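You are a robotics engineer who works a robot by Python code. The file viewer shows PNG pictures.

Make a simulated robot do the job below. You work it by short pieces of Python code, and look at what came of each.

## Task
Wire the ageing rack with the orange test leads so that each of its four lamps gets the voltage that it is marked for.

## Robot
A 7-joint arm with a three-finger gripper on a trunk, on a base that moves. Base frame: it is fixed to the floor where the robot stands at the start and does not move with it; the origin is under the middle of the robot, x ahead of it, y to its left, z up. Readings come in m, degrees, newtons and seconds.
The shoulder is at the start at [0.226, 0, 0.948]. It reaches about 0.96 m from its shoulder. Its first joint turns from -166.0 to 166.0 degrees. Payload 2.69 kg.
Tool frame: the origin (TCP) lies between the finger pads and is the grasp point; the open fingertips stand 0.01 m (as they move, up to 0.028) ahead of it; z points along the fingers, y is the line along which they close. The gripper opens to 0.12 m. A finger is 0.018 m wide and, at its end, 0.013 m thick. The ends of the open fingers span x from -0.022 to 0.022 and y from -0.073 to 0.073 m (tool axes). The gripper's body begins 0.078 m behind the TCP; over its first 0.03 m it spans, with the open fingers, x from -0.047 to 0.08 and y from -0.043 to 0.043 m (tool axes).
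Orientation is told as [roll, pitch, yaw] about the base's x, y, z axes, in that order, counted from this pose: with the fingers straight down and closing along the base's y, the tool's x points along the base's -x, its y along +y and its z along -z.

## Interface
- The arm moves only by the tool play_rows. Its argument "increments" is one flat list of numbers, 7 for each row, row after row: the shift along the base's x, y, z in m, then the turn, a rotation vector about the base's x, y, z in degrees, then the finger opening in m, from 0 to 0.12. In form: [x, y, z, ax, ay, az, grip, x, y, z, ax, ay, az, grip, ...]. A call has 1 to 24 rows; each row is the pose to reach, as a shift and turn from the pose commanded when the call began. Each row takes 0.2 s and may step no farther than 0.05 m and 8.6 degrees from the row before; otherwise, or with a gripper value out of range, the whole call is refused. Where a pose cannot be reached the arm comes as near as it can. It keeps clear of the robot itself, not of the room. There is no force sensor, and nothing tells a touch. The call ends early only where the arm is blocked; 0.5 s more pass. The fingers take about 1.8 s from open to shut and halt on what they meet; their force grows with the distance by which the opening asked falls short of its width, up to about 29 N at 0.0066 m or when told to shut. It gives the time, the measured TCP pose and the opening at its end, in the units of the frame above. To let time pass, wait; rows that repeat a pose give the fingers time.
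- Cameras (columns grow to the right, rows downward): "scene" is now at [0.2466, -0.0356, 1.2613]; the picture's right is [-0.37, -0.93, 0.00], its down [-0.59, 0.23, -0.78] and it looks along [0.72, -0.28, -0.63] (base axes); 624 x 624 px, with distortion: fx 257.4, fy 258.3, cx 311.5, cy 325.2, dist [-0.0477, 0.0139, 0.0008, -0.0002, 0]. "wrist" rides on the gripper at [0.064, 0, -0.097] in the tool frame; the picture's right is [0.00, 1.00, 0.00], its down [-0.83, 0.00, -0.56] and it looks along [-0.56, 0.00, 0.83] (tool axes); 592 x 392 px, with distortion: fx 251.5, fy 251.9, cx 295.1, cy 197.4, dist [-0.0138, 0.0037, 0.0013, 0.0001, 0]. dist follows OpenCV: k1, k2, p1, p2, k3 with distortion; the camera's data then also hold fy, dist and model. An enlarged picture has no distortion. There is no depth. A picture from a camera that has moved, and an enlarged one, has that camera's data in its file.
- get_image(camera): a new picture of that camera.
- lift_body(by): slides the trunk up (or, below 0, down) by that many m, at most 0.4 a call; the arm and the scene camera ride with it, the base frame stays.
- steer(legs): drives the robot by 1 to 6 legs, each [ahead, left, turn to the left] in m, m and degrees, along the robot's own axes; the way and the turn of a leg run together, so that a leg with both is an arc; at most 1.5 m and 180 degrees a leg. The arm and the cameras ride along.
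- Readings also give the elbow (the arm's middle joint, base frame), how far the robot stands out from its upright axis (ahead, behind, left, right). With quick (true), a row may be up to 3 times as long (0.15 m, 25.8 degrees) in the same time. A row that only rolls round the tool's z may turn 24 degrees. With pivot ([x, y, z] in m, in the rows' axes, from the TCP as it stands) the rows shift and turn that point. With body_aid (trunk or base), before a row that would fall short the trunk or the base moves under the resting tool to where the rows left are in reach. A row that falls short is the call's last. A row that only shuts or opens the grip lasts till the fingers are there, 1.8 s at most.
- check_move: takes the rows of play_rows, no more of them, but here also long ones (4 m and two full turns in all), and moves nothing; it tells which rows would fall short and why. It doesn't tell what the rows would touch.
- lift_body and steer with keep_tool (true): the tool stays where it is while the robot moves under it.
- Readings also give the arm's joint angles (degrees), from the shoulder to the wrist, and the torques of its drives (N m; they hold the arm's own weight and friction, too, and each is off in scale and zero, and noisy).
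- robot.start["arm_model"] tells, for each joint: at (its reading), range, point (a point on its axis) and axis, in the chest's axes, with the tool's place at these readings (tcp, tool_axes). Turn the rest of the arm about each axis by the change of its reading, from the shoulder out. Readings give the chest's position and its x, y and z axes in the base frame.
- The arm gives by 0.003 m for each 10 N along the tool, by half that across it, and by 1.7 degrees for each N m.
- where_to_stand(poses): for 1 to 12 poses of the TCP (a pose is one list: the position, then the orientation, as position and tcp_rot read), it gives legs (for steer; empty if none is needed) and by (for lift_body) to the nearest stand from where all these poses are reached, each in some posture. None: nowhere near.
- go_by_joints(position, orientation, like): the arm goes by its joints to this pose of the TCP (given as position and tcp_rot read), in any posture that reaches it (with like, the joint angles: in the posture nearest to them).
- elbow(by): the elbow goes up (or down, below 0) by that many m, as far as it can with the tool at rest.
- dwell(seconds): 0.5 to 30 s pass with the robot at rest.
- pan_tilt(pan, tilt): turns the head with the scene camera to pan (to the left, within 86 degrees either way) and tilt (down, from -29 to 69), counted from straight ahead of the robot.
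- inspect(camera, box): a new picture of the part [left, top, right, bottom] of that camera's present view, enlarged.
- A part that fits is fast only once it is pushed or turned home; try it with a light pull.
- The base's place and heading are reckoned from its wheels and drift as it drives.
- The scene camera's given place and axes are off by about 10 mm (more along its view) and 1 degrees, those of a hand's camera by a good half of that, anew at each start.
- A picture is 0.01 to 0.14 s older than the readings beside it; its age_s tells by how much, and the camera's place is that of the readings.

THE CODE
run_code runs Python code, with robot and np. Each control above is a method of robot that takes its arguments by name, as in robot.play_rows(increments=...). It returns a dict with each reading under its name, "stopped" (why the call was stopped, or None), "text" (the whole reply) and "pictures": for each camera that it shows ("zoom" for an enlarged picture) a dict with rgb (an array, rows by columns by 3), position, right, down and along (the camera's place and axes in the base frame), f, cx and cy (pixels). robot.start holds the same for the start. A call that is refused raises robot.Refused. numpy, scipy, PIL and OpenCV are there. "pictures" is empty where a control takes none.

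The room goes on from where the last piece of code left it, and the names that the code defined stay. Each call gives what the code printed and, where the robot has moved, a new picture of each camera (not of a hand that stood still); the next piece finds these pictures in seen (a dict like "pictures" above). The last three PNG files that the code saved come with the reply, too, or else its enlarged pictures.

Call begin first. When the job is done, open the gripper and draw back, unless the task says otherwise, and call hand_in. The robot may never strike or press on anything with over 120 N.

Request:
begin()

```text
The code runs in /workdir/runs/start0.
t: 0.0
position: [0.3208, -0.2463, 0.9999]
tcp_rot: [0.0, 0.0, 0.0]
opening: 0.12
joint angles: [-5.7, 113.2, 47.2, 125.8, 44.6, 106.1, 44.0]
joint torques: [0.27, 10.89, -6.46, -5.59, -0.11, 0.02, -0.04]
elbow: [0.5455, 0.0047, 1.1102]
trunk travel left (down, up): [-0.525, 0.088]
robot x, y, heading: [0.0042, 0.0008, 0.1]
stands out: [0.626, 0.306, 0.306, 0.328]
chest position: [0.1262, 0.0008, 0.9485]
chest axes: [[1.0, 0.0, 0.0], [0.0, 1.0, 0.0], [0.0, 0.0, 1.0]]
head pan, tilt: [-21.5, 39.0]
at 0 s; pictures: scene, wrist
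```

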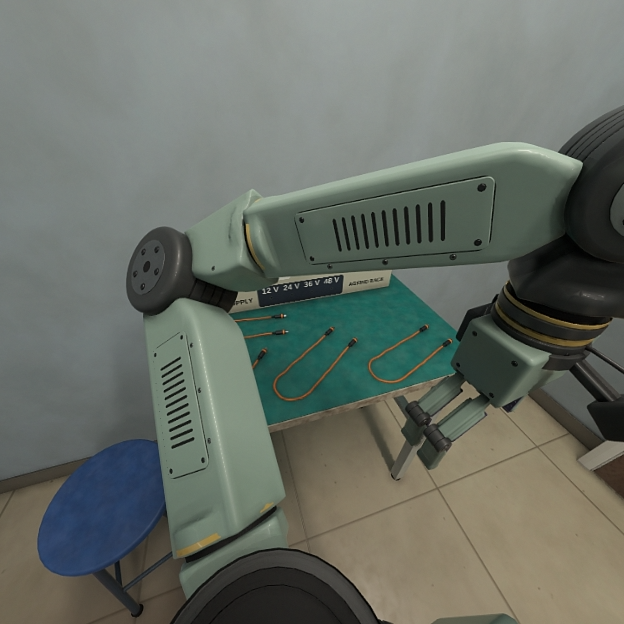

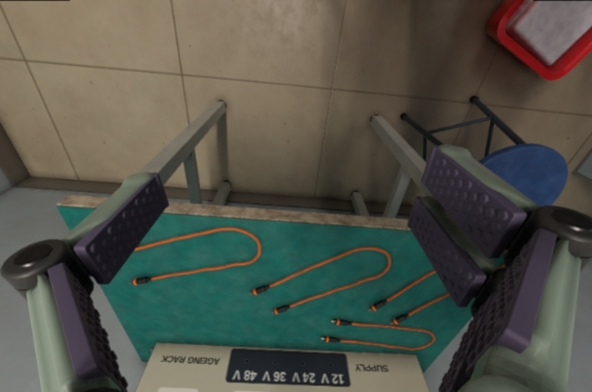

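```python
import json
for k,v in robot.start.items():
    if k!='pictures': print(k, ':', v)
for c,p in robot.start['pictures'].items():
    print(c, {k:(v if k!='rgb' else v.shape) for k,v in p.items()})
r=robot.inspect(camera='scene', box=[200,240,480,440])
print({k:(v if k!='rgb' else v.shape) for k,v in r['pictures']['zoom'].items()})
```

```text
stopped : None
text : t: 0.0
position: [0.3208, -0.2463, 0.9999]
tcp_rot: [0.0, 0.0, 0.0]
opening: 0.12
joint angles: [-5.7, 113.2, 47.2, 125.8, 44.6, 106.1, 44.0]
joint torques: [0.27, 10.89, -6.46, -5.59, -0.11, 0.02, -0.04]
elbow: [0.5455, 0.0047, 1.1102]
trunk travel left (down, up): [-0.525, 0.088]
robot x, y, heading: [0.0042, 0.0008, 0.1]
stands out: [0.626, 0.306, 0.306, 0.328]
chest position: [0.1262, 0.0008, 0.9485]
chest axes: [[1.0, 0.0, 0.0], [0.0, 1.0, 0.0], [0.0, 0.0, 1.0]]
head pan, tilt: [-21.5, 39.0]
t : 0.0
position : [0.3208, -0.2463, 0.9999]
tcp_rot : [0.0, 0.0, 0.0]
opening : 0.12
joint angles : [-5.7, 113.2, 47.2, 125.8, 44.6, 106.1, 44.0]
joint torques : [0.27, 10.89, -6.46, -5.59, -0.11, 0.02, -0.04]
elbow : [0.5455, 0.0047, 1.1102]
trunk travel left (down, up) : [-0.525, 0.088]
robot x, y, heading : [0.0042, 0.0008, 0.1]
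stands out : [0.626, 0.306, 0.306, 0.328]
chest position : [0.1262, 0.0008, 0.9485]
chest axes : [[1.0, 0.0, 0.0], [0.0, 1.0, 0.0], [0.0, 0.0, 1.0]]
head pan, tilt : [-21.5, 39.0]
arm_model : {'at': [-5.71, 113.15, 47.16, 125.82, 44.56, 106.06, 43.96], 'range': [[-164.0, 164.0], [-66.0, 124.0], [-147.0, 147.0], [2.0, 147.0], [-164.0, 164.0], [-115.0, 115.0], [-172.0, 172.0]], 'point': [[0.1, 0.0, 0.1], [0.1, 0.0, 0.0], [0.1988, 0.0099, 0.0425], [0.4226, 0.0063, 0.1636], [0.365, -0.0835, 0.2196], [0.1957, -0.2468, 0.2874], [0.1956, -0.2468, 0.2174]], 'axis': [[0.0, 0.0, -1.0], [0.0995, -0.995, 0.0], [0.9149, 0.0915, 0.3931], [0.3545, -0.6479, -0.6742], [-0.6919, -0.6668, 0.2769], [0.6939, -0.7201, 0.0], [-0.0001, -0.0002, -1.0]], 'slides': [False, False, False, False, False, False, False], 'tcp': [0.1956, -0.2468, 0.052], 'tool_axes': [[-1.0, 0.0004, 0.0001], [0.0004, 1.0, -0.0002], [-0.0001, -0.0002, -1.0]]}
scene {'position': array([ 0.2466, -0.0356,  1.2613]), 'right': array([-0.366 , -0.9306,  0.    ]), 'down': array([-0.5854,  0.2302, -0.7773]), 'along': array([ 0.7234, -0.2845, -0.6291]), 'f': 257.4, 'cx': 311.5, 'cy': 325.2, 'fy': 258.3, 'dist': array([-0.0477,  0.0139,  0.0008, -0.0002,  0.    ]), 'model': 'radial', 'age_s': 0.045, 'rgb': (624, 624, 3)}
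wrist {'position': array([ 0.2568, -0.2482,  1.0964]), 'right': array([-0.0022,  1.    ,  0.0014]), 'down': array([0.8317, 0.0009, 0.5552]), 'along': array([ 0.5552,  0.0024, -0.8317]), 'f': 251.5, 'cx': 295.1, 'cy': 197.4, 'fy': 251.9, 'dist': array([-0.0138,  0.0037,  0.0013,  0.0001,  0.    ]), 'model': 'radial', 'age_s': 0.021, 'rgb': (392, 592, 3)}
{'position': array([ 0.2466, -0.0356,  1.2613]), 'right': array([-0.366 , -0.9306,  0.    ]), 'down': array([-0.5854,  0.2302, -0.7773]), 'along': array([ 0.7234, -0.2845, -0.6291]), 'f': 561.4, 'cx': 247.0, 'cy': 279.0, 'age_s': 0.045, 'rgb': (624, 624, 3)}
at 0 s; pictures: 002_zoom.png
```

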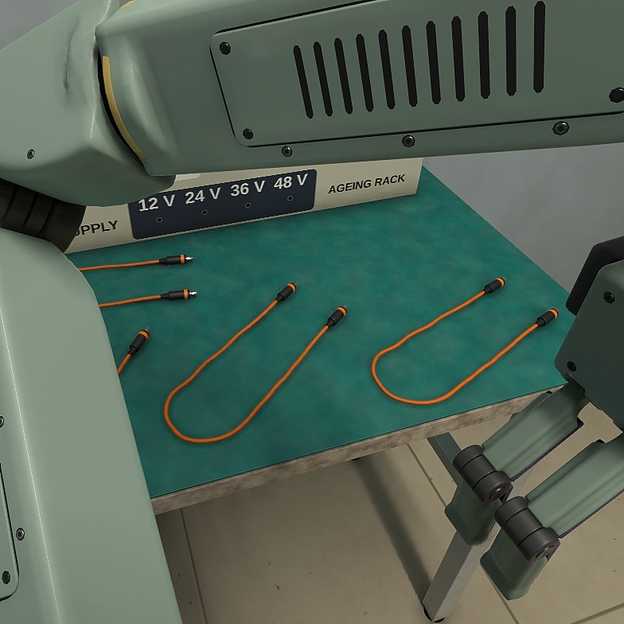

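```python
import cv2, numpy as np
from PIL import Image
from scipy.spatial.transform import Rotation as Rot
np.set_printoptions(precision=4, suppress=True)
def ray(p,u,v):
    K=np.array([[p['f'],0,p['cx']],[0,p.get('fy',p['f']),p['cy']],[0,0,1.]])
    d=p.get('dist')
    if d is None: x=(u-p['cx'])/p['f']; y=(v-p['cy'])/p.get('fy',p['f'])
    else:
        x,y=cv2.undistortPoints(np.array([[[u,v]]],float),K,np.array(d,float))[0,0]
    r=np.array(p['right'])*x+np.array(p['down'])*y+np.array(p['along'])
    return np.array(p['position'],float), r/np.linalg.norm(r)
def proj(p,X):
    X=np.atleast_2d(X)-np.array(p['position'])
    C=np.stack([X@p['right'],X@p['down'],X@p['along']],1)
    K=np.array([[p['f'],0,p['cx']],[0,p.get('fy',p['f']),p['cy']],[0,0,1.]])
    d=p.get('dist'); d=np.zeros(5) if d is None else np.array(d,float)
    return cv2.projectPoints(C.astype(float),np.zeros(3),np.zeros(3),K,d)[0][:,0].squeeze()
def tri(rays):
    A=np.zeros((3,3));b=np.zeros(3)
    for o,d in rays:
        M=np.eye(3)-np.outer(d,d);A+=M;b+=M@o
    X=np.linalg.solve(A,b)
    return X,[float(np.linalg.norm(np.cross(X-o,d))) for o,d in rays]
def onz(p,u,v,z):
    o,d=ray(p,u,v);return o+d*(z-o[2])/d[2]
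S0=robot.start['pictures']['scene'];W0=robot.start['pictures']['wrist']
for s,w in [((426,326),(135,282)),((333,328),(276,311)),((355,340),(254,292)),((285,316),(324,340)),((287,333),(334,321))]:
    print(tri([ray(S0,*s),ray(W0,*w)]))
print(onz(S0,453,375,0.7))
r=robot.elbow(by=-0.25);print(r['text'])
```

```text
(array([ 0.6637, -0.5596,  0.7856]), [0.0032250563223090393, 0.0032250563223089304])
(array([ 0.731 , -0.288 ,  0.8055]), [0.005157830706274786, 0.005157830706275038])
(array([ 0.6737, -0.3267,  0.7999]), [0.002665813991256019, 0.0026658139912557376])
(array([ 0.8343, -0.1828,  0.8075]), [0.001754949641052808, 0.0017549496410526942])
(array([ 0.7621, -0.1665,  0.8051]), [0.0017131402925333842, 0.0017131402925333826])
[ 0.5375 -0.581   0.7   ]
t: 0.8
position: [0.3208, -0.2466, 0.9999]
tcp_rot: [-0.2, 0.1, -0.1]
opening: 0.12
joint angles: [3.4, 104.1, 43.7, 125.9, 47.8, 114.9, 34.8]
joint torques: [0.29, 13.24, -6.34, -4.93, -0.08, 0.14, -0.08]
elbow: [0.5664, -0.0449, 1.0594]
out of reach, approached as far as the arm can: row 1
trunk travel left (down, up): [-0.525, 0.088]
robot x, y, heading: [0.0042, 0.0008, 0.1]
stands out: [0.638, 0.306, 0.306, 0.329]
chest position: [0.1263, 0.0006, 0.949]
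chest axes: [[1.0, 0.0, -0.0001], [0.0, 1.0, 0.0002], [0.0001, -0.0002, 1.0]]
head pan, tilt: [-21.5, 39.0]
at 1 s; pictures: scene, wrist
```

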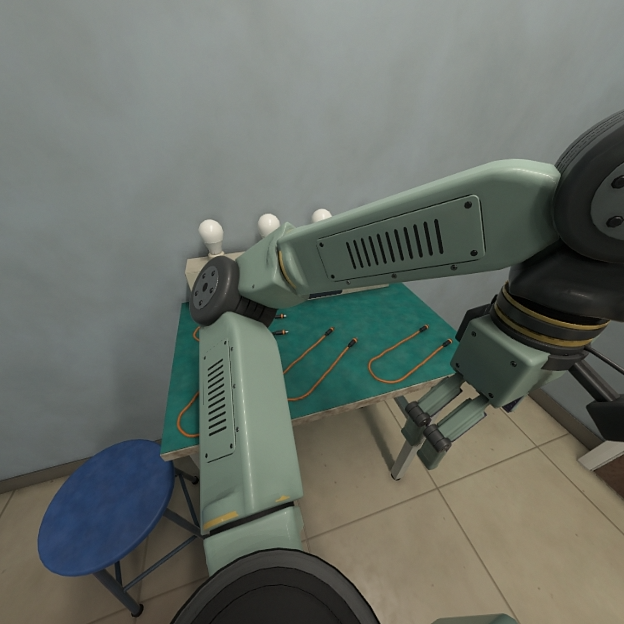

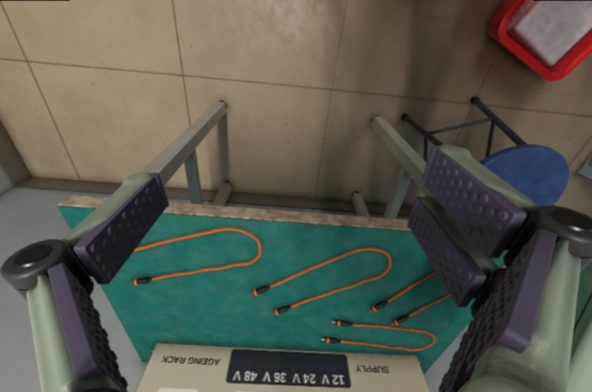

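```python
R0=np.diag([-1.,1,-1])
def rpy2R(rpy): return Rot.from_euler('xyz',rpy,degrees=True).as_matrix()@R0
def R2rpy(R): return Rot.from_matrix(R@R0).as_euler('xyz',degrees=True)
AM=robot.start['arm_model']
def fk(q,full=False):
    T=np.eye(4);pts=[];axs=[]
    for i in range(7):
        a=np.array(AM['axis'][i]);a=a/np.linalg.norm(a);p=np.array(AM['point'][i])
        pts.append(T[:3,:3]@p+T[:3,3]);axs.append(T[:3,:3]@a)
        Ri=Rot.from_rotvec(a*np.radians(q[i]-AM['at'][i])).as_matrix()
        Ti=np.eye(4);Ti[:3,:3]=Ri;Ti[:3,3]=p-Ri@p
        T=T@Ti
    P=T[:3,:3]@np.array(AM['tcp'])+T[:3,3];R=T[:3,:3]@np.array(AM['tool_axes']).T
    if full: return P,R,np.array(pts),np.array(axs)
    return P,R
print(fk([0,0,0,0,0,0,0],True))
last=r
print(fk(last['joint angles']))
c=robot.check_move(increments=[0.05,-0.25,0.05,0,0,0,0.12]);print(c['text'])
```

```text
(array([ 0.1   , -0.    , -0.9555]), array([[-1., -0., -0.],
       [-0.,  1., -0.],
       [ 0., -0., -1.]]), array([[ 0.1   ,  0.    ,  0.1   ],
       [ 0.1   ,  0.    ,  0.    ],
       [ 0.1   ,  0.    , -0.108 ],
       [ 0.1353,  0.    , -0.36  ],
       [ 0.1001,  0.    , -0.4753],
       [ 0.1   , -0.0001, -0.7201],
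       [ 0.1   , -0.    , -0.7901]]), array([[ 0.    ,  0.    , -1.    ],
       [ 0.    , -1.    ,  0.    ],
       [-0.    ,  0.    , -1.    ],
       [ 0.    , -1.    , -0.    ],
       [-0.0001, -0.    , -1.    ],
       [ 0.    , -1.    , -0.    ],
       [-0.    , -0.    , -1.    ]]))
(array([ 0.1957, -0.247 ,  0.0515]), array([[-1.    , -0.0002, -0.0033],
       [-0.0002,  1.    , -0.0032],
       [ 0.0033, -0.0032, -1.    ]]))
every row is in reach
at 1 s; pictures: scene, wrist
```

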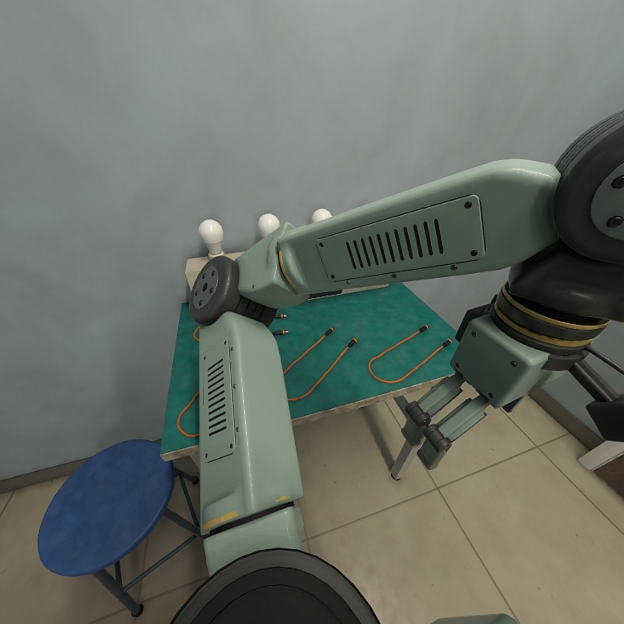

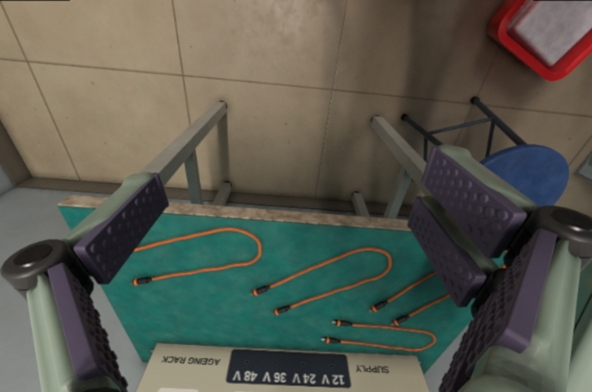

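```python
def save(img,name):
    Image.fromarray(img).save(name)
ims=[]
for pan in (-75,45):
    r=robot.pan_tilt(pan=pan,tilt=45)
    ims.append(robot.get_image(camera='scene')['pictures']['scene']['rgb'])
save(np.hstack(ims),'look.png')
r=robot.pan_tilt(pan=-15,tilt=35)
```

```text
at 7 s; pictures: scene, wrist, look.png
```

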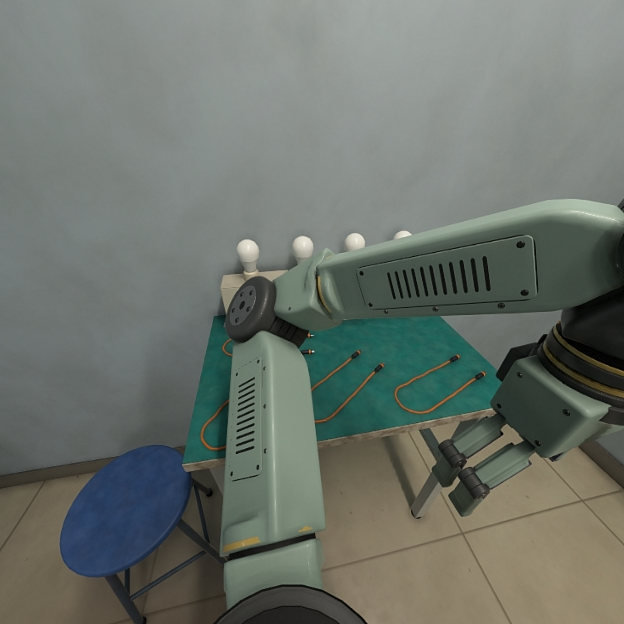

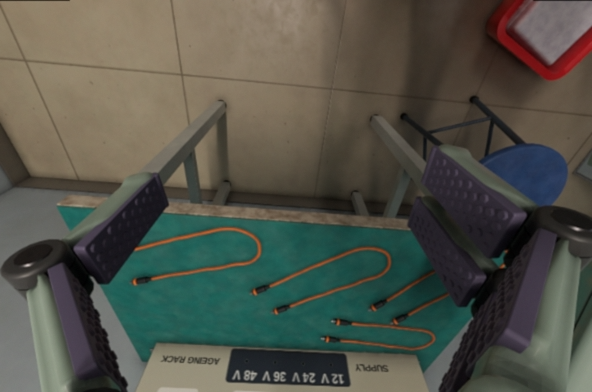

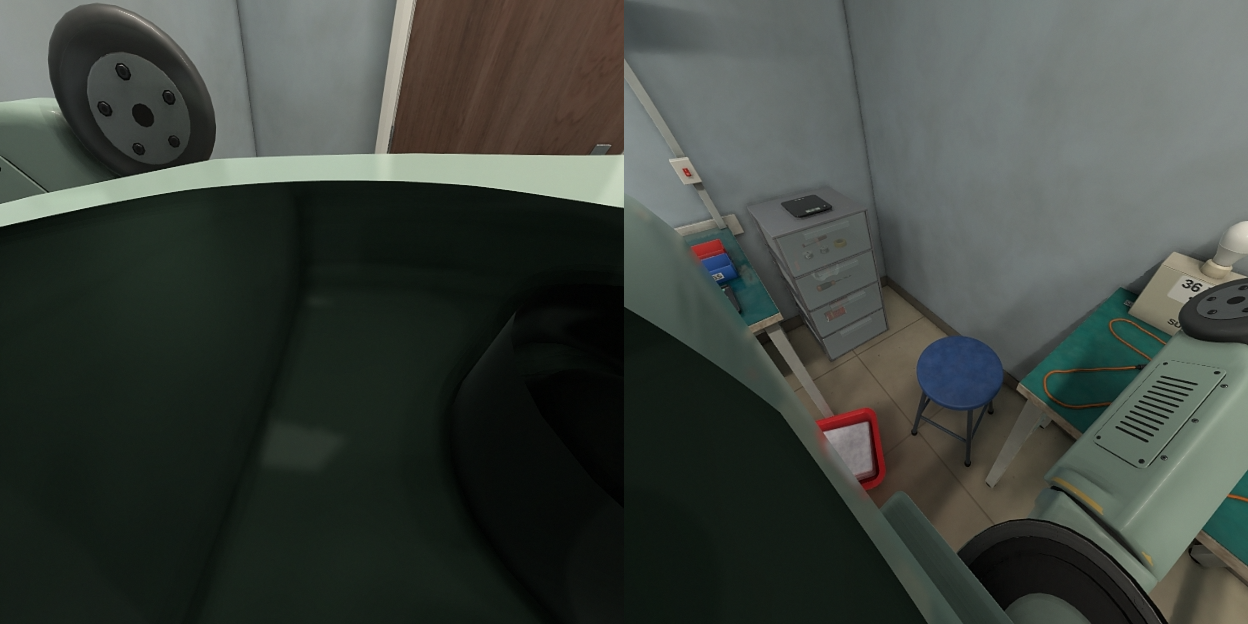

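```python
state={'cmdP':np.array([0.3208,-0.2463,0.9999]),'cmdR':rpy2R([0,0,0]),'grip':0.12,'last':None}
def upd(r):
    state['last']=r;return r
def pose(r=None):
    r=r or state['last'];return np.array(r['position']),rpy2R(r['tcp_rot'])
def short(r):
    print('t',r['t'],'P',r['position'],'rot',r['tcp_rot'],'op',r['opening'],'q',r['joint angles'],'stopped',r['stopped'])
    for l in r['text'].split('\n'):
        if 'reach' in l or 'block' in l or 'short' in l: print('  !!',l)
def rows_to(P,R,grip,step=0.04,astep=7.0):
    P0,Rr=state['cmdP'],state['cmdR']
    dP=np.array(P)-P0;rv=Rot.from_matrix(R@Rr.T).as_rotvec(degrees=True)
    n=int(max(1,np.ceil(np.linalg.norm(dP)/step-1e-9),np.ceil(np.linalg.norm(rv)/astep-1e-9)))
    return [(dP*(i+1)/n,rv*(i+1)/n) for i in range(n)]
def move(P=None,R=None,grip=None,step=0.04,astep=7.0,verbose=True,**kw):
    P=state['cmdP'].copy() if P is None else np.array(P,float)
    R=state['cmdR'].copy() if R is None else (rpy2R(R) if np.ndim(R)==1 else R)
    grip=state['grip'] if grip is None else grip
    while True:
        rows=rows_to(P,R,grip,step,astep)
        part=rows[:24]
        inc=[]
        for d,a in part: inc+=[float(x) for x in d]+[float(x) for x in a]+[float(grip)]
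        r=upd(robot.play_rows(increments=inc,**kw))
        state['grip']=grip
        bad = r['stopped'] is not None or 'out of reach' in r['text']
        if bad:
            state['cmdP'],state['cmdR']=pose(r);print('PROBLEM',r['text']);return r
        state['cmdP']=state['cmdP']+part[-1][0]
        state['cmdR']=Rot.from_rotvec(part[-1][1],degrees=True).as_matrix()@state['cmdR']
        if len(rows)<=24:break
    if verbose: short(r)
    return r
r=move([0.25,-0.55,0.95])
print(r.keys())
```

```text
t 8.6 P [0.2511, -0.5495, 0.9511] rot [0.4, 0.1, 0.0] op 0.12 q [44.3, 112.4, 80.1, 79.2, 69.0, 103.4, 52.1] stopped None
dict_keys(['stopped', 'text', 't', 'position', 'tcp_rot', 'opening', 'joint angles', 'joint torques', 'elbow', "joints allow a turn about the tool's z of", 'trunk travel left (down, up)', 'robot x, y, heading', 'stands out', 'chest position', 'chest axes', 'head pan, tilt', 'pictures'])
at 9 s; pictures: scene, wrist
```

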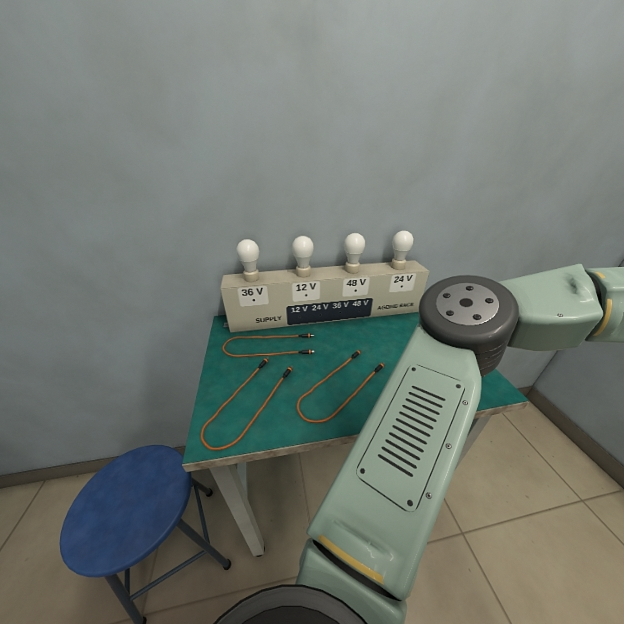

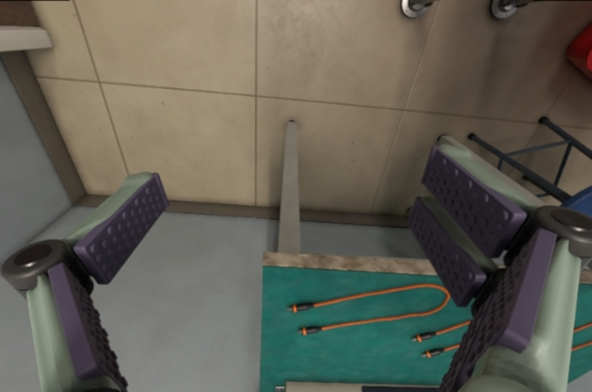

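```python
S1=seen['scene'];W1=seen['wrist']
Z1=robot.inspect(camera='scene', box=[210,180,440,410])['pictures']['zoom']
Z2=robot.inspect(camera='scene', box=[280,260,384,364])['pictures']['zoom']
Z3=robot.inspect(camera='scene', box=[240,300,344,404])['pictures']['zoom']
print(state['last']['text'])
```

```text
t: 8.6
position: [0.2511, -0.5495, 0.9511]
tcp_rot: [0.4, 0.1, 0.0]
opening: 0.12
joint angles: [44.3, 112.4, 80.1, 79.2, 69.0, 103.4, 52.1]
joint torques: [-0.17, 19.91, -9.53, -2.8, -0.02, 0.02, -0.06]
elbow: [0.4377, -0.2535, 1.0926]
joints allow a turn about the tool's z of: [120.0, -230.0]
trunk travel left (down, up): [-0.525, 0.088]
robot x, y, heading: [0.0042, 0.0008, 0.1]
stands out: [0.51, 0.306, 0.306, 0.631]
chest position: [0.1264, 0.001, 0.9488]
chest axes: [[1.0, 0.0001, -0.0002], [-0.0001, 1.0, -0.0003], [0.0002, 0.0003, 1.0]]
head pan, tilt: [-15.1, 35.0]
at 9 s; pictures: 015_zoom.png, 016_zoom.png, 017_zoom.png
```

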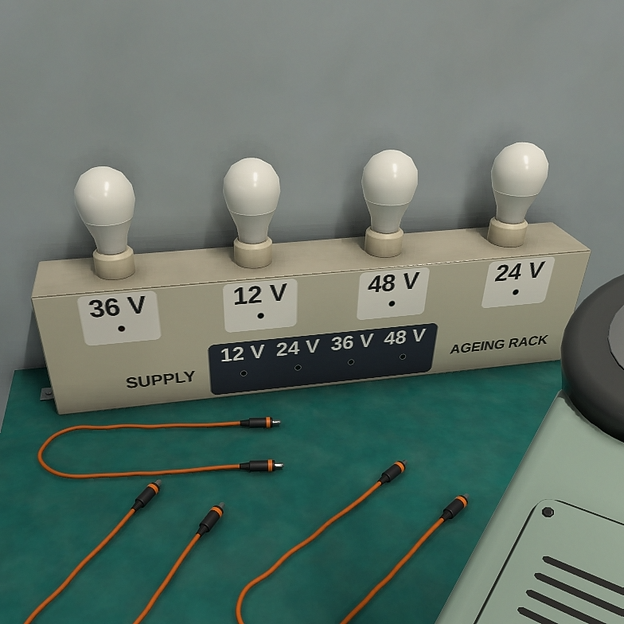

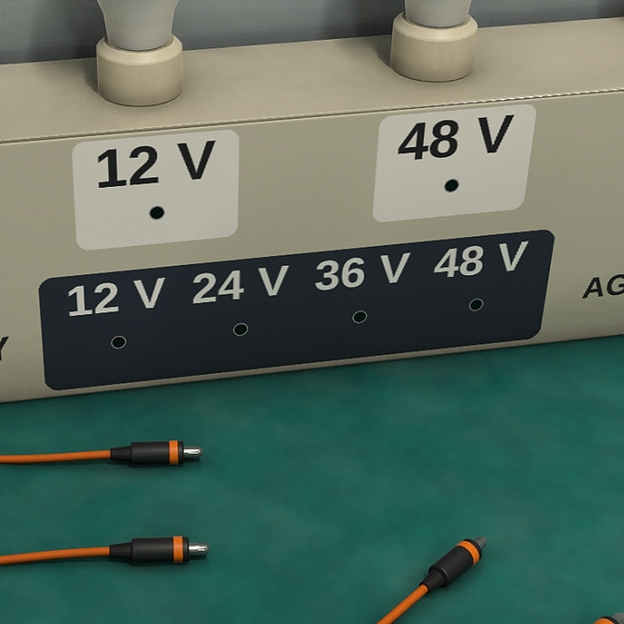

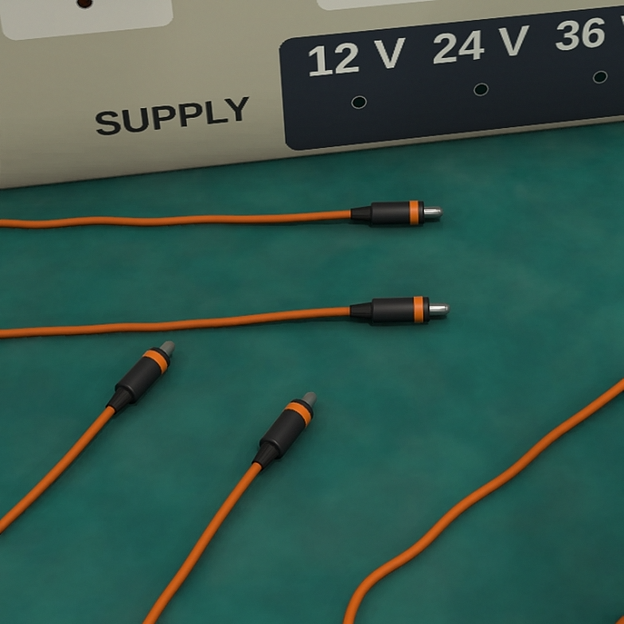

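```python
for nm,uv in [('botL',(58,413)),('botR',(560,360))]:
    print(nm,onz(Z1,*uv,0.795))
for uv in [(183,465),(527,401),(214,316)]: print(onz(S1,*uv,0.795))
print(tri([ray(S1,527,401),ray(W1,263,265)]))
print(tri([ray(S0,426,326),ray(W0,135,282),ray(W1,301,331)]))
print(tri([ray(S1,359,352),ray(W0,276,311),ray(W1,424,355)]))
print(tri([ray(S1,382,365),ray(W0,254,292),ray(W1,414,339)]))
r=move(grip=0.0)
print(r['text'])
```

```text
botL [0.9372 0.0518 0.795 ]
botR [ 0.8873 -0.5828  0.795 ]
[0.5383 0.141  0.795 ]
[ 0.484  -0.6041  0.795 ]
[1.0456 0.1045 0.795 ]
(array([ 0.4785, -0.5952,  0.7977]), [0.004436929399005502, 0.00443692939900566])
(array([ 0.6412, -0.537 ,  0.8053]), [0.005984397168380345, 0.004575049723646878, 0.0026331968317003193])
(array([ 0.729 , -0.2864,  0.8062]), [0.004325489495007625, 0.004127330460231276, 0.0005588526800946227])
(array([ 0.6669, -0.3239,  0.8062]), [0.003951227972410339, 0.003470031430804953, 0.0010257329467665624])
t 10.3 P [0.251, -0.55, 0.9512] rot [0.1, 0.0, 0.0] op 0.0 q [44.2, 112.5, 80.1, 79.3, 69.1, 103.3, 52.1] stopped None
t: 10.3
position: [0.251, -0.55, 0.9512]
tcp_rot: [0.1, 0.0, 0.0]
opening: 0.0
joint angles: [44.2, 112.5, 80.1, 79.3, 69.1, 103.3, 52.1]
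joint torques: [0.17, 19.67, -9.5, -2.85, -0.03, 0.03, -0.05]
elbow: [0.44, -0.2549, 1.091]
joints allow a turn about the tool's z of: [120.0, -230.0]
trunk travel left (down, up): [-0.525, 0.088]
robot x, y, heading: [0.0042, 0.0008, 0.1]
stands out: [0.51, 0.306, 0.306, 0.601]
chest position: [0.1262, 0.0008, 0.9488]
chest axes: [[1.0, 0.0, 0.0], [0.0, 1.0, 0.0], [0.0, 0.0, 1.0]]
head pan, tilt: [-15.1, 35.0]
at 10 s; pictures: scene, wrist
```

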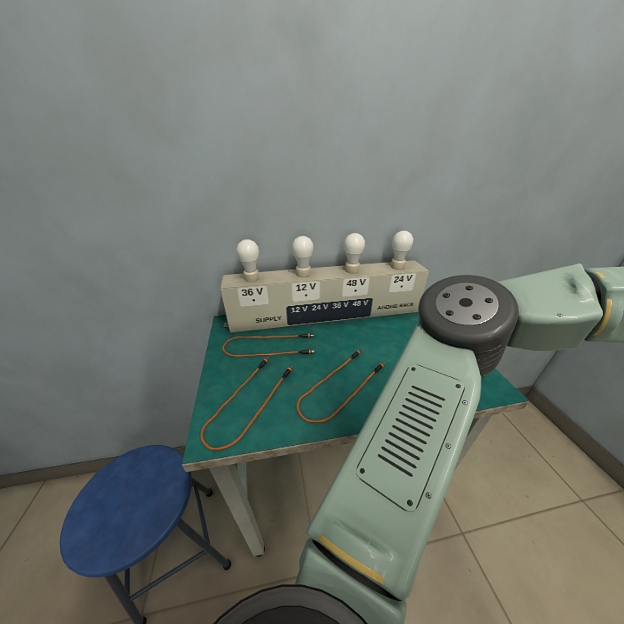

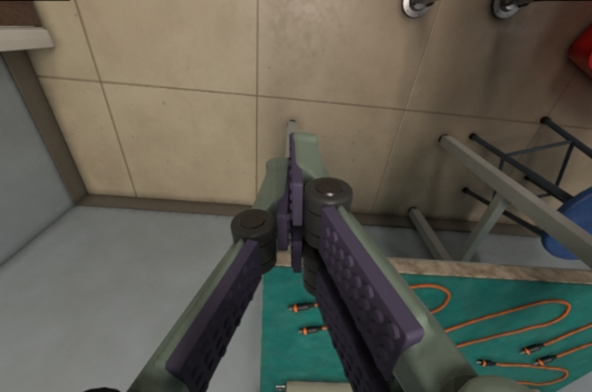

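```python
W=seen['wrist']
print('wall corner',onz(W,80,205,0),onz(W,25,60,0))
print('legs',onz(W,292,123,0),onz(W,445,137,0),onz(W,413,211,0))
r=upd(robot.lift_body(by=0.08));short(r)
state['cmdP'],state['cmdR']=pose(r);state['cmdR']=rpy2R([0,0,0])
r=move([0.45,-0.35,1.05],grip=0.12)
print(r['text'])
```

```text
wall corner [ 0.9342 -1.6454  0.    ] [ 0.2782 -1.5411  0.    ]
legs [ 0.5137 -0.5573  0.    ] [0.5714 0.1069 0.    ] [0.972  0.0725 0.    ]
t 11.8 P [0.2522, -0.55, 1.0299] rot [0.1, 0.0, 0.0] op 0.0 q [44.3, 112.1, 79.6, 79.3, 69.5, 103.7, 51.9] stopped None
t 13.9 P [0.4482, -0.3499, 1.0511] rot [-0.1, 0.1, -0.1] op 0.1195 q [-0.7, 109.6, 64.3, 106.4, 62.7, 107.1, 65.6] stopped None
t: 13.9
position: [0.4482, -0.3499, 1.0511]
tcp_rot: [-0.1, 0.1, -0.1]
opening: 0.1195
joint angles: [-0.7, 109.6, 64.3, 106.4, 62.7, 107.1, 65.6]
joint torques: [0.67, 15.31, -9.29, -3.92, -0.17, 0.1, -0.03]
elbow: [0.5609, -0.0305, 1.1652]
joints allow a turn about the tool's z of: [110.0, -240.0]
trunk travel left (down, up): [-0.605, 0.008]
robot x, y, heading: [0.0042, 0.0008, 0.1]
stands out: [0.633, 0.306, 0.306, 0.431]
chest position: [0.1263, -0.0001, 1.0296]
chest axes: [[1.0, -0.0001, -0.0001], [0.0001, 1.0, 0.0003], [0.0001, -0.0003, 1.0]]
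head pan, tilt: [-15.1, 35.0]
at 14 s; pictures: scene, wrist
```

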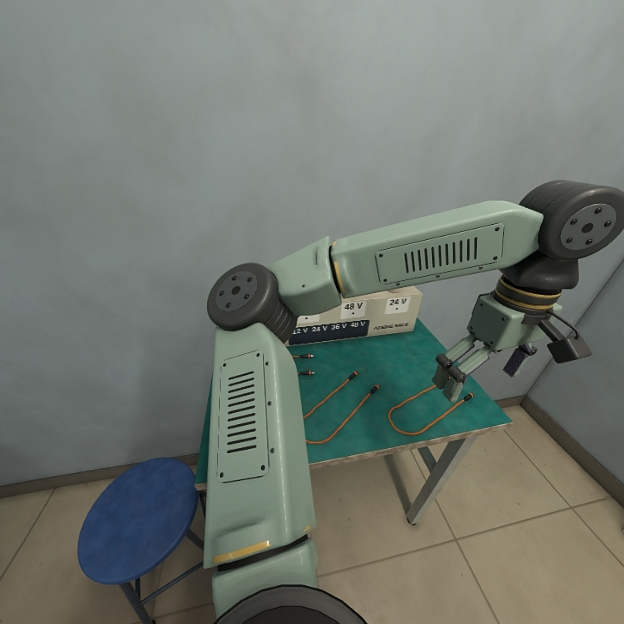

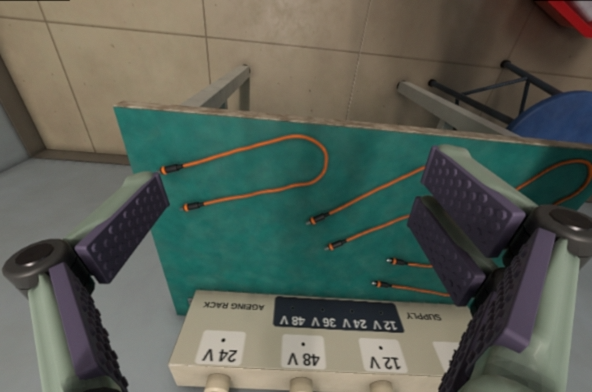

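```python
r=upd(robot.steer(legs=[[0.10,-0.20,0],[0,0,-4.3]]));print(r['text'])
state['cmdP'],state['cmdR']=pose(r)
r=upd(robot.pan_tilt(pan=0,tilt=42))
```

```text
t: 16.8
position: [0.5207, -0.5846, 1.0507]
tcp_rot: [0.0, -0.2, -4.5]
opening: 0.1195
joint angles: [-0.5, 109.7, 64.4, 106.4, 62.7, 107.2, 65.5]
joint torques: [0.42, 14.66, -9.19, -3.41, -0.11, 0.04, -0.01]
elbow: [0.6576, -0.2721, 1.166]
trunk travel left (down, up): [-0.606, 0.007]
robot x, y, heading: [0.102, -0.2016, -4.4]
stands out: [0.633, 0.306, 0.306, 0.432]
chest position: [0.2284, -0.2101, 1.0288]
chest axes: [[0.997, -0.0771, 0.0001], [0.0771, 0.997, 0.0002], [-0.0001, -0.0002, 1.0]]
head pan, tilt: [-15.1, 35.0]
at 18 s; pictures: scene, wrist
```

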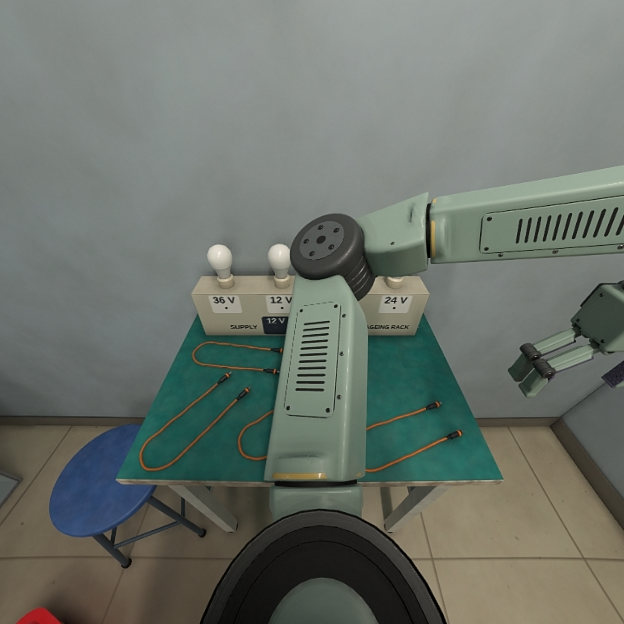

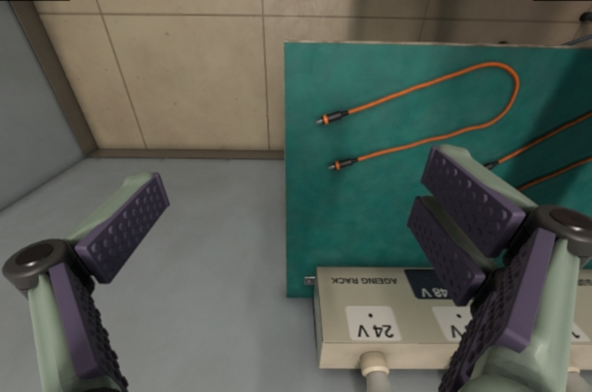

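```python
state['cmdR']=rpy2R([0,0,-4.4])
views=[]
def snap(tag=None):
    r=robot.get_image(camera='wrist')
    p=r['pictures']['wrist']
    v={'pic':p,'P':np.array(state['last']['position']),'R':rpy2R(state['last']['tcp_rot']),'q':state['last']['joint angles'],'tag':tag}
    views.append(v);return v
r=move([0.70,-0.27,0.98],[0,-25,-4.4])
print(r['text'])
r=robot.get_image(camera='wrist');print(r['text'],r.keys())
```

```text
t 20.4 P [0.7015, -0.2703, 0.9829] rot [0.0, -25.0, -4.8] op 0.1195 q [-65.8, 98.2, 60.4, 137.9, 86.5, 96.5, 107.0] stopped None
t: 20.4
position: [0.7015, -0.2703, 0.9829]
tcp_rot: [0.0, -25.0, -4.8]
opening: 0.1195
joint angles: [-65.8, 98.2, 60.4, 137.9, 86.5, 96.5, 107.0]
joint torques: [0.56, 12.76, -7.96, -3.74, 0.76, -0.05, -0.08]
elbow: [0.525, 0.0754, 1.0978]
joints allow a turn about the tool's z of: [60.0, -280.0]
trunk travel left (down, up): [-0.606, 0.007]
robot x, y, heading: [0.102, -0.2017, -4.4]
stands out: [0.629, 0.306, 0.375, 0.306]
chest position: [0.2269, -0.2101, 1.0301]
chest axes: [[0.997, -0.0774, -0.0001], [0.0774, 0.997, 0.0002], [0.0001, -0.0002, 1.0]]
head pan, tilt: [0.0, 42.1]
taken dict_keys(['stopped', 'text', 'taken', 'pictures'])
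at 20 s; pictures: scene, wrist
```

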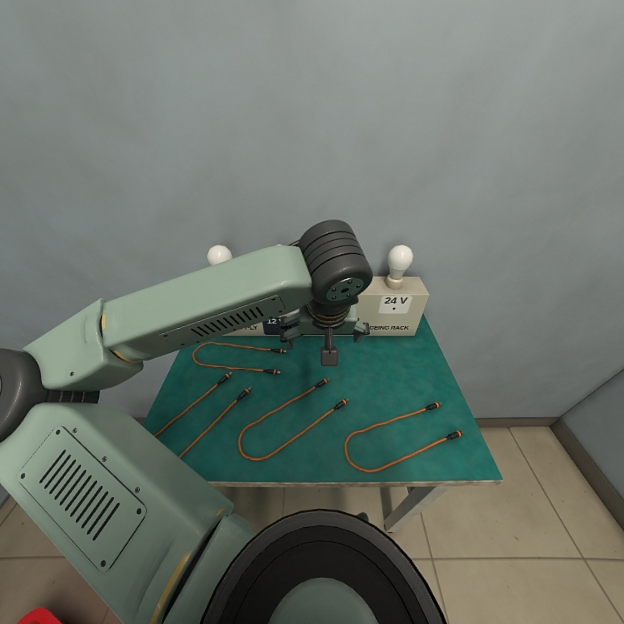

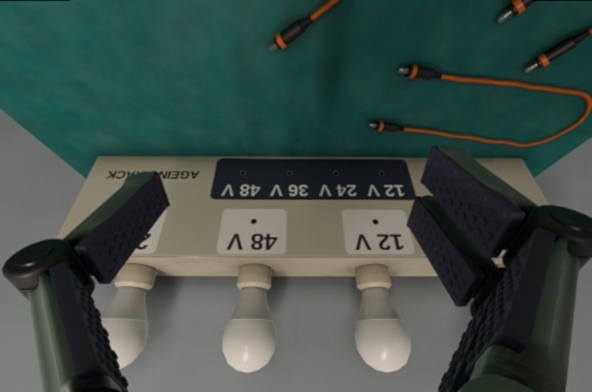

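```python
import time
t0=time.time()
r=upd(robot.dwell(seconds=0.5));short(r)
Wa=robot.get_image(camera='wrist')['pictures']['wrist']
print({k:v for k,v in Wa.items() if k!='rgb'},time.time()-t0)
Za=robot.inspect(camera='wrist',box=[200,140,420,280])['pictures']['zoom']
print({k:(v if k!='rgb' else v.shape) for k,v in Za.items()},time.time()-t0)
Zb=robot.inspect(camera='wrist',box=[370,40,470,106])['pictures']['zoom']
print({k:(v if k!='rgb' else v.shape) for k,v in Zb.items()},time.time()-t0)
```

```text
t 20.9 P [0.7015, -0.2703, 0.9828] rot [0.3, -25.0, -4.8] op 0.1195 q [-65.6, 98.3, 60.5, 137.9, 86.6, 96.5, 106.7] stopped None
{'position': array([ 0.6034, -0.2634,  1.0415]), 'right': array([0.0756, 0.9971, 0.004 ]), 'down': array([ 0.5164, -0.0426,  0.8553]), 'along': array([ 0.853 , -0.0626, -0.5181]), 'f': 251.5, 'cx': 295.1, 'cy': 197.4, 'fy': 251.9, 'dist': array([-0.0138,  0.0037,  0.0013,  0.0001,  0.    ]), 'model': 'radial', 'age_s': 0.046} 0.8798842430114746
{'position': array([ 0.6034, -0.2634,  1.0415]), 'right': array([0.0756, 0.9971, 0.004 ]), 'down': array([ 0.5164, -0.0426,  0.8553]), 'along': array([ 0.853 , -0.0626, -0.5181]), 'f': 674.1, 'cx': 255.6, 'cy': 162.7, 'age_s': 0.046, 'rgb': (393, 592, 3)} 1.353071928024292
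{'position': array([ 0.6034, -0.2634,  1.0415]), 'right': array([0.0756, 0.9971, 0.004 ]), 'down': array([ 0.5164, -0.0426,  0.8553]), 'along': array([ 0.853 , -0.0626, -0.5181]), 'f': 1463.3, 'cx': -437.3, 'cy': 925.9, 'age_s': 0.046, 'rgb': (393, 592, 3)} 1.7571630477905273
at 21 s; pictures: scene, wrist, 031_zoom.png, 032_zoom.png
```

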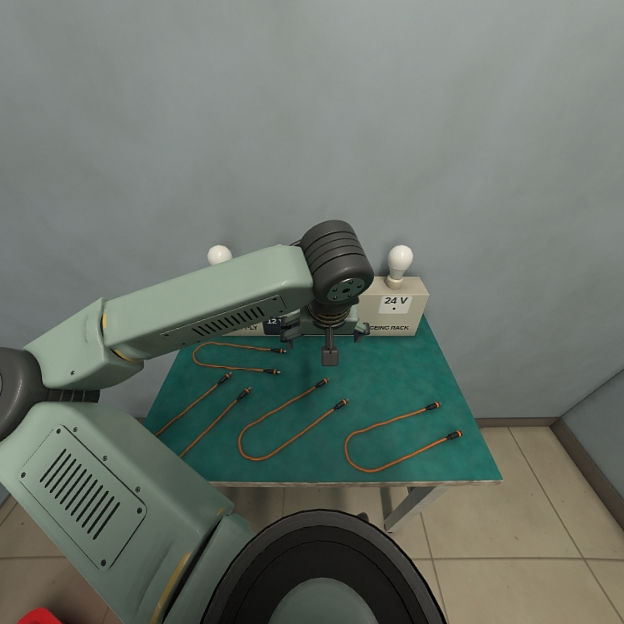

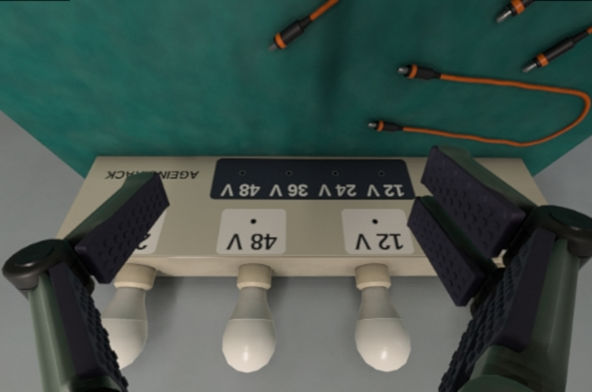

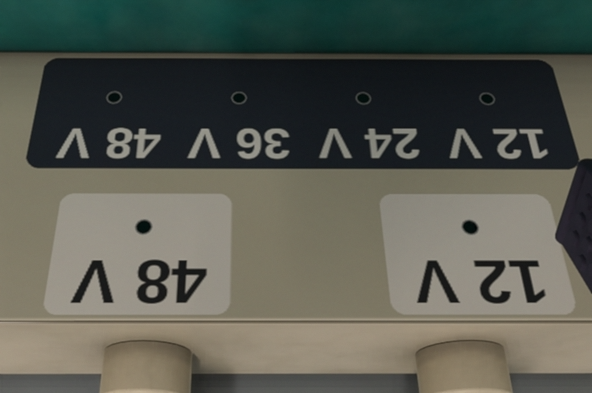

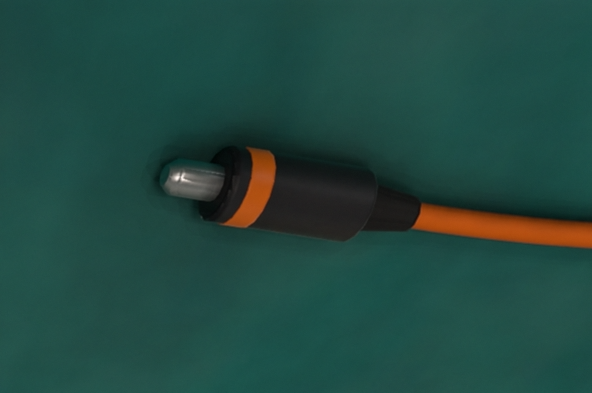

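```python
r=move([0.77,-0.30,0.90],[0,-35,-4.4])
r=upd(robot.dwell(seconds=0.5));short(r)
Wb=robot.get_image(camera='wrist')['pictures']['wrist']
```

```text
t 22.1 P [0.7705, -0.3016, 0.9006] rot [0.2, -35.1, -4.4] op 0.1195 q [-60.5, 94.1, 79.7, 137.9, 114.0, 86.5, 101.9] stopped None
t 22.6 P [0.7704, -0.3017, 0.9005] rot [0.2, -35.1, -4.4] op 0.1195 q [-60.5, 94.1, 79.7, 137.9, 114.0, 86.5, 101.9] stopped None
at 23 s; pictures: scene, wrist
```

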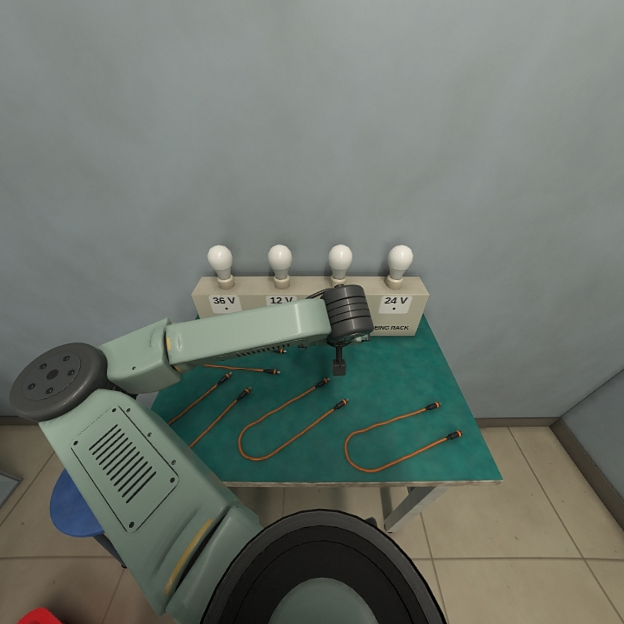

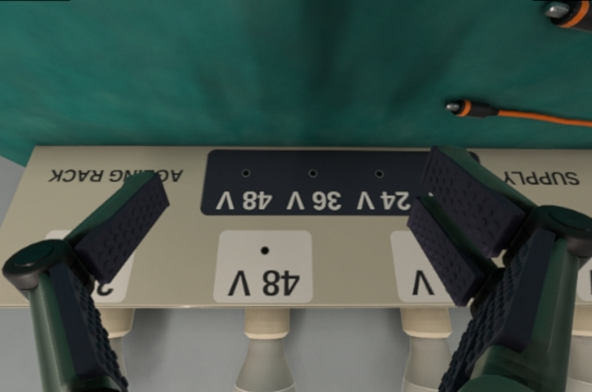

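```python
rough={}
for n,a,b in [('S48',(114,97),(246,173)),('S36',(239,98),(312.5,173.3)),('S24',(363,98.5),(379,174)),('L48',(143.5,227),(264.5,250.5))]:
    rough[n],e=tri([ray(Za,*a),ray(Wb,*b)]);print(n,rough[n],e)
ey=rough['S24']-rough['S48'];print(np.linalg.norm(ey)/2,np.degrees(np.arctan2(-ey[0],ey[1])));ey/=np.linalg.norm(ey)
nrm=np.cross(ey,[0,0,1.])
def onplane(p,u,v,P0,n):
    o,d=ray(p,u,v);return o+d*((P0-o)@n)/(d@n)
rough['S12']=onplane(Za,487,99,rough['S36'],nrm)
rough['L12']=onplane(Za,470,227,rough['L48'],nrm)
dL=rough['L12']-rough['L48']
rough['L36']=rough['L12']+dL;rough['L24']=rough['L48']-dL
print(rough,np.linalg.norm(dL))
print('bottom',onplane(Wb,300,148,rough['S36'],nrm),'top',onplane(Wb,300,307,rough['L48'],nrm))
def zoom_at(X,half=0.012,cam='wrist',base=None,minw=60):
    base=base or robot.get_image(camera=cam)['pictures'][cam]
    uv=proj(base,X);dist=(np.array(X)-base['position'])@base['along']
    H,Wd=base['rgb'].shape[:2]
    hh=max(half/dist*base['f'],minw/2*H/Wd);hw=hh*Wd/H
    l=np.clip(uv[0]-hw,0,Wd-2*hw);t=np.clip(uv[1]-hh,0,H-2*hh)
    return robot.inspect(camera=cam,box=[int(round(l)),int(round(t)),int(round(l+2*hw)),int(round(t+2*hh))])['pictures']['zoom']
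z1=zoom_at(rough['S36'],base=Wb);z2=zoom_at(rough['L48'],base=Wb)
print(z1['f'],proj(z1,rough['S36']),proj(z2,rough['L48']))
```

```text
S48 [ 0.8695 -0.3547  0.8378] [0.0006536913277214832, 0.0006536913277215332]
S36 [ 0.8801 -0.2929  0.8348] [0.0009258735500047224, 0.0009258735500047587]
S24 [ 0.8859 -0.2293  0.8348] [0.000829184822337778, 0.0008291848223378799]
L48 [ 0.8745 -0.335   0.9084] [0.0007893985485470618, 0.0007893985485472224]
0.06323234189768333 -7.448699903199647
{'S48': array([ 0.8695, -0.3547,  0.8378]), 'S36': array([ 0.8801, -0.2929,  0.8348]), 'S24': array([ 0.8859, -0.2293,  0.8348]), 'L48': array([ 0.8745, -0.335 ,  0.9084]), 'S12': array([ 0.8971, -0.163 ,  0.8301]), 'L12': array([ 0.8941, -0.1848,  0.9049]), 'L36': array([ 0.9138, -0.0345,  0.9014]), 'L24': array([ 0.8548, -0.4853,  0.9119])} 0.15156029707665253
bottom [ 0.8785 -0.3054  0.8077] top [ 0.8782 -0.3065  0.9522]
2461.9 [299.0443 194.7519] [300.2298 198.8154]
at 23 s; pictures: 038_zoom.png, 039_zoom.png
```

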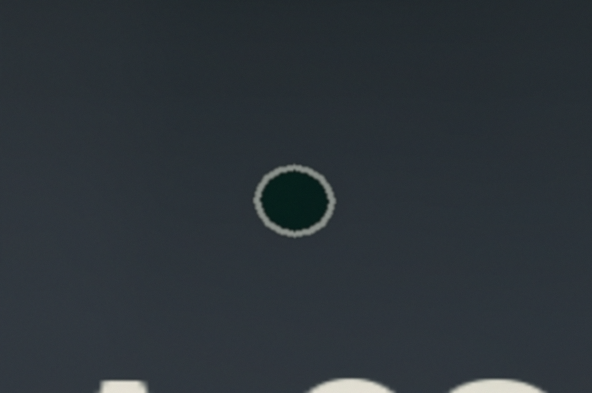

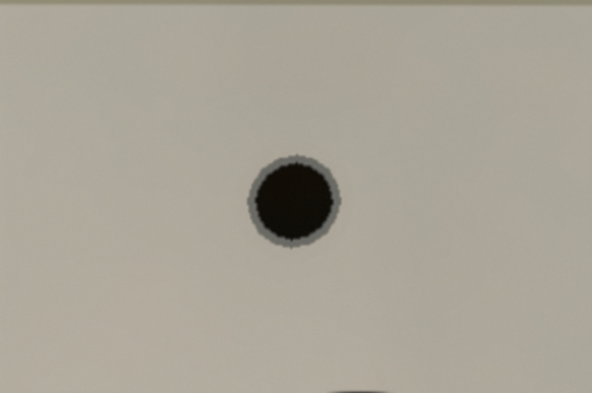

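```python
def find_hole(z,X,dia=0.0065):
    g=cv2.GaussianBlur(z['rgb'].astype(np.float32),(0,0),1.0)
    g=g[...,0]*0.5+g[...,2]*0.5
    dist=(np.array(X)-z['position'])@z['along'];rad=dia/2/dist*z['f']
    uv=proj(z,X);best=None
    med=np.median(g)
    for th in (0.6*med,0.45*med,0.8*med,1.15*med):
        m=(g<th).astype(np.uint8)
        cs,_=cv2.findContours(m,cv2.RETR_LIST,cv2.CHAIN_APPROX_NONE)
        for c in cs:
            if len(c)<20: continue
            A=cv2.contourArea(c)
            if not(0.3*np.pi*rad**2<A<1.9*np.pi*rad**2): continue
            (cx,cy),(a,b),ang=cv2.fitEllipse(c)
            if abs(np.pi*a*b/4/A-1)>0.04: continue
            if not (0.75<max(a,b)/2/rad<1.5): continue
            if g[int(np.clip(cy,0,g.shape[0]-1)),int(np.clip(cx,0,g.shape[1]-1))]>th: continue
            p=c[:,0,:].astype(float)-[cx,cy];t=np.radians(ang)
            q=np.stack([p@[np.cos(t),np.sin(t)]/(a/2),p@[-np.sin(t),np.cos(t)]/(b/2)],1)
            res=np.abs(np.linalg.norm(q,axis=1)-1).max()
            if res>0.12: continue
            d=np.hypot(cx-uv[0],cy-uv[1])
            if best is None or d<best[0]: best=(d,cx,cy,a,b)
        if best is not None: break
    return best
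obs=[];cams=[]
def collect(names=None,est=None,half=0.02):
    est=est or rough
    r=upd(robot.dwell(seconds=0.6))
    base=robot.get_image(camera='wrist')['pictures']['wrist']
    cams.append({'pic':base,'P':np.array(r['position']),'rpy':np.array(r['tcp_rot']),'q':r['joint angles']});k=len(cams)-1
    got=[]
    for n,X in est.items():
        if names and n not in names: continue
        if (X-base['position'])@base['along']<0.03: continue
        uv=proj(base,X)
        if not(15<uv[0]<577 and 15<uv[1]<377): continue
        z=zoom_at(X,half=half,base=base,minw=70);b=find_hole(z,X)
        if b is None: continue
        obs.append((k,n,(b[1]-z['cx'])/z['f'],(b[2]-z['cy'])/z['f']));got.append((n,round(b[0]/z['f']*np.linalg.norm(X-z['position'])*1000,1)))
    print(k,got);return base
ims=[collect()['rgb']]
for P,rpy in [([0.78,-0.22,0.90],[0,-30,-4.4]),([0.78,-0.16,0.92],[0,-25,-30]),([0.80,-0.10,0.93],[0,-35,-4.4]),([0.79,-0.22,0.95],[15,-20,10]),([0.79,-0.28,0.90],[-20,-35,-4.4])]:
    move(P,rpy);ims.append(collect()['rgb'])
save(np.vstack([np.hstack(ims[:3]),np.hstack(ims[3:6])]),'views.png')
```

```text
0 [('S48', np.float64(0.8)), ('S36', np.float64(0.7)), ('S24', np.float64(0.6)), ('L48', np.float64(0.6))]
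t 24.2 P [0.7823, -0.221, 0.9001] rot [0.0, -29.9, -4.6] op 0.1195 q [-72.8, 92.4, 77.1, 134.0, 105.6, 83.2, 118.0] stopped None
1 [('S36', np.float64(1.2)), ('S24', np.float64(0.8)), ('L48', np.float64(2.4)), ('S12', np.float64(2.1)), ('L12', np.float64(2.4))]
t 26.1 P [0.7809, -0.1597, 0.9213] rot [-0.2, -25.1, -30.0] op 0.1195 q [-81.8, 89.4, 71.9, 124.3, 87.6, 81.3, 162.3] stopped None
2 [('S48', np.float64(7.4)), ('S36', np.float64(3.6)), ('S24', np.float64(3.4)), ('L48', np.float64(5.6)), ('S12', np.float64(1.4)), ('L12', np.float64(1.7))]
t 27.9 P [0.8008, -0.0995, 0.93] rot [0.1, -35.1, -4.4] op 0.1195 q [-88.1, 88.5, 72.6, 128.8, 103.2, 77.8, 138.8] stopped None
3 [('S48', np.float64(7.0)), ('S36', np.float64(0.4)), ('S24', np.float64(0.5)), ('L48', np.float64(3.5)), ('S12', np.float64(5.5)), ('L12', np.float64(4.6)), ('L36', np.float64(2.9))]
t 29.9 P [0.7898, -0.2208, 0.9504] rot [15.1, -20.2, 9.8] op 0.1195 q [-56.3, 106.6, 78.1, 119.3, 92.4, 103.0, 100.8] stopped None
4 [('S48', np.float64(6.6)), ('S36', np.float64(3.9)), ('S24', np.float64(3.2)), ('S12', np.float64(2.7)), ('L12', np.float64(3.2))]
t 32.2 P [0.7911, -0.2807, 0.8998] rot [-20.1, -35.3, -4.5] op 0.1195 q [-73.8, 81.8, 75.7, 133.3, 104.0, 70.1, 127.0] stopped None
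5 [('S48', np.float64(3.6)), ('S36', np.float64(2.5)), ('S24', np.float64(2.7)), ('L48', np.float64(3.1))]
at 33 s; pictures: scene, wrist, views.png
```

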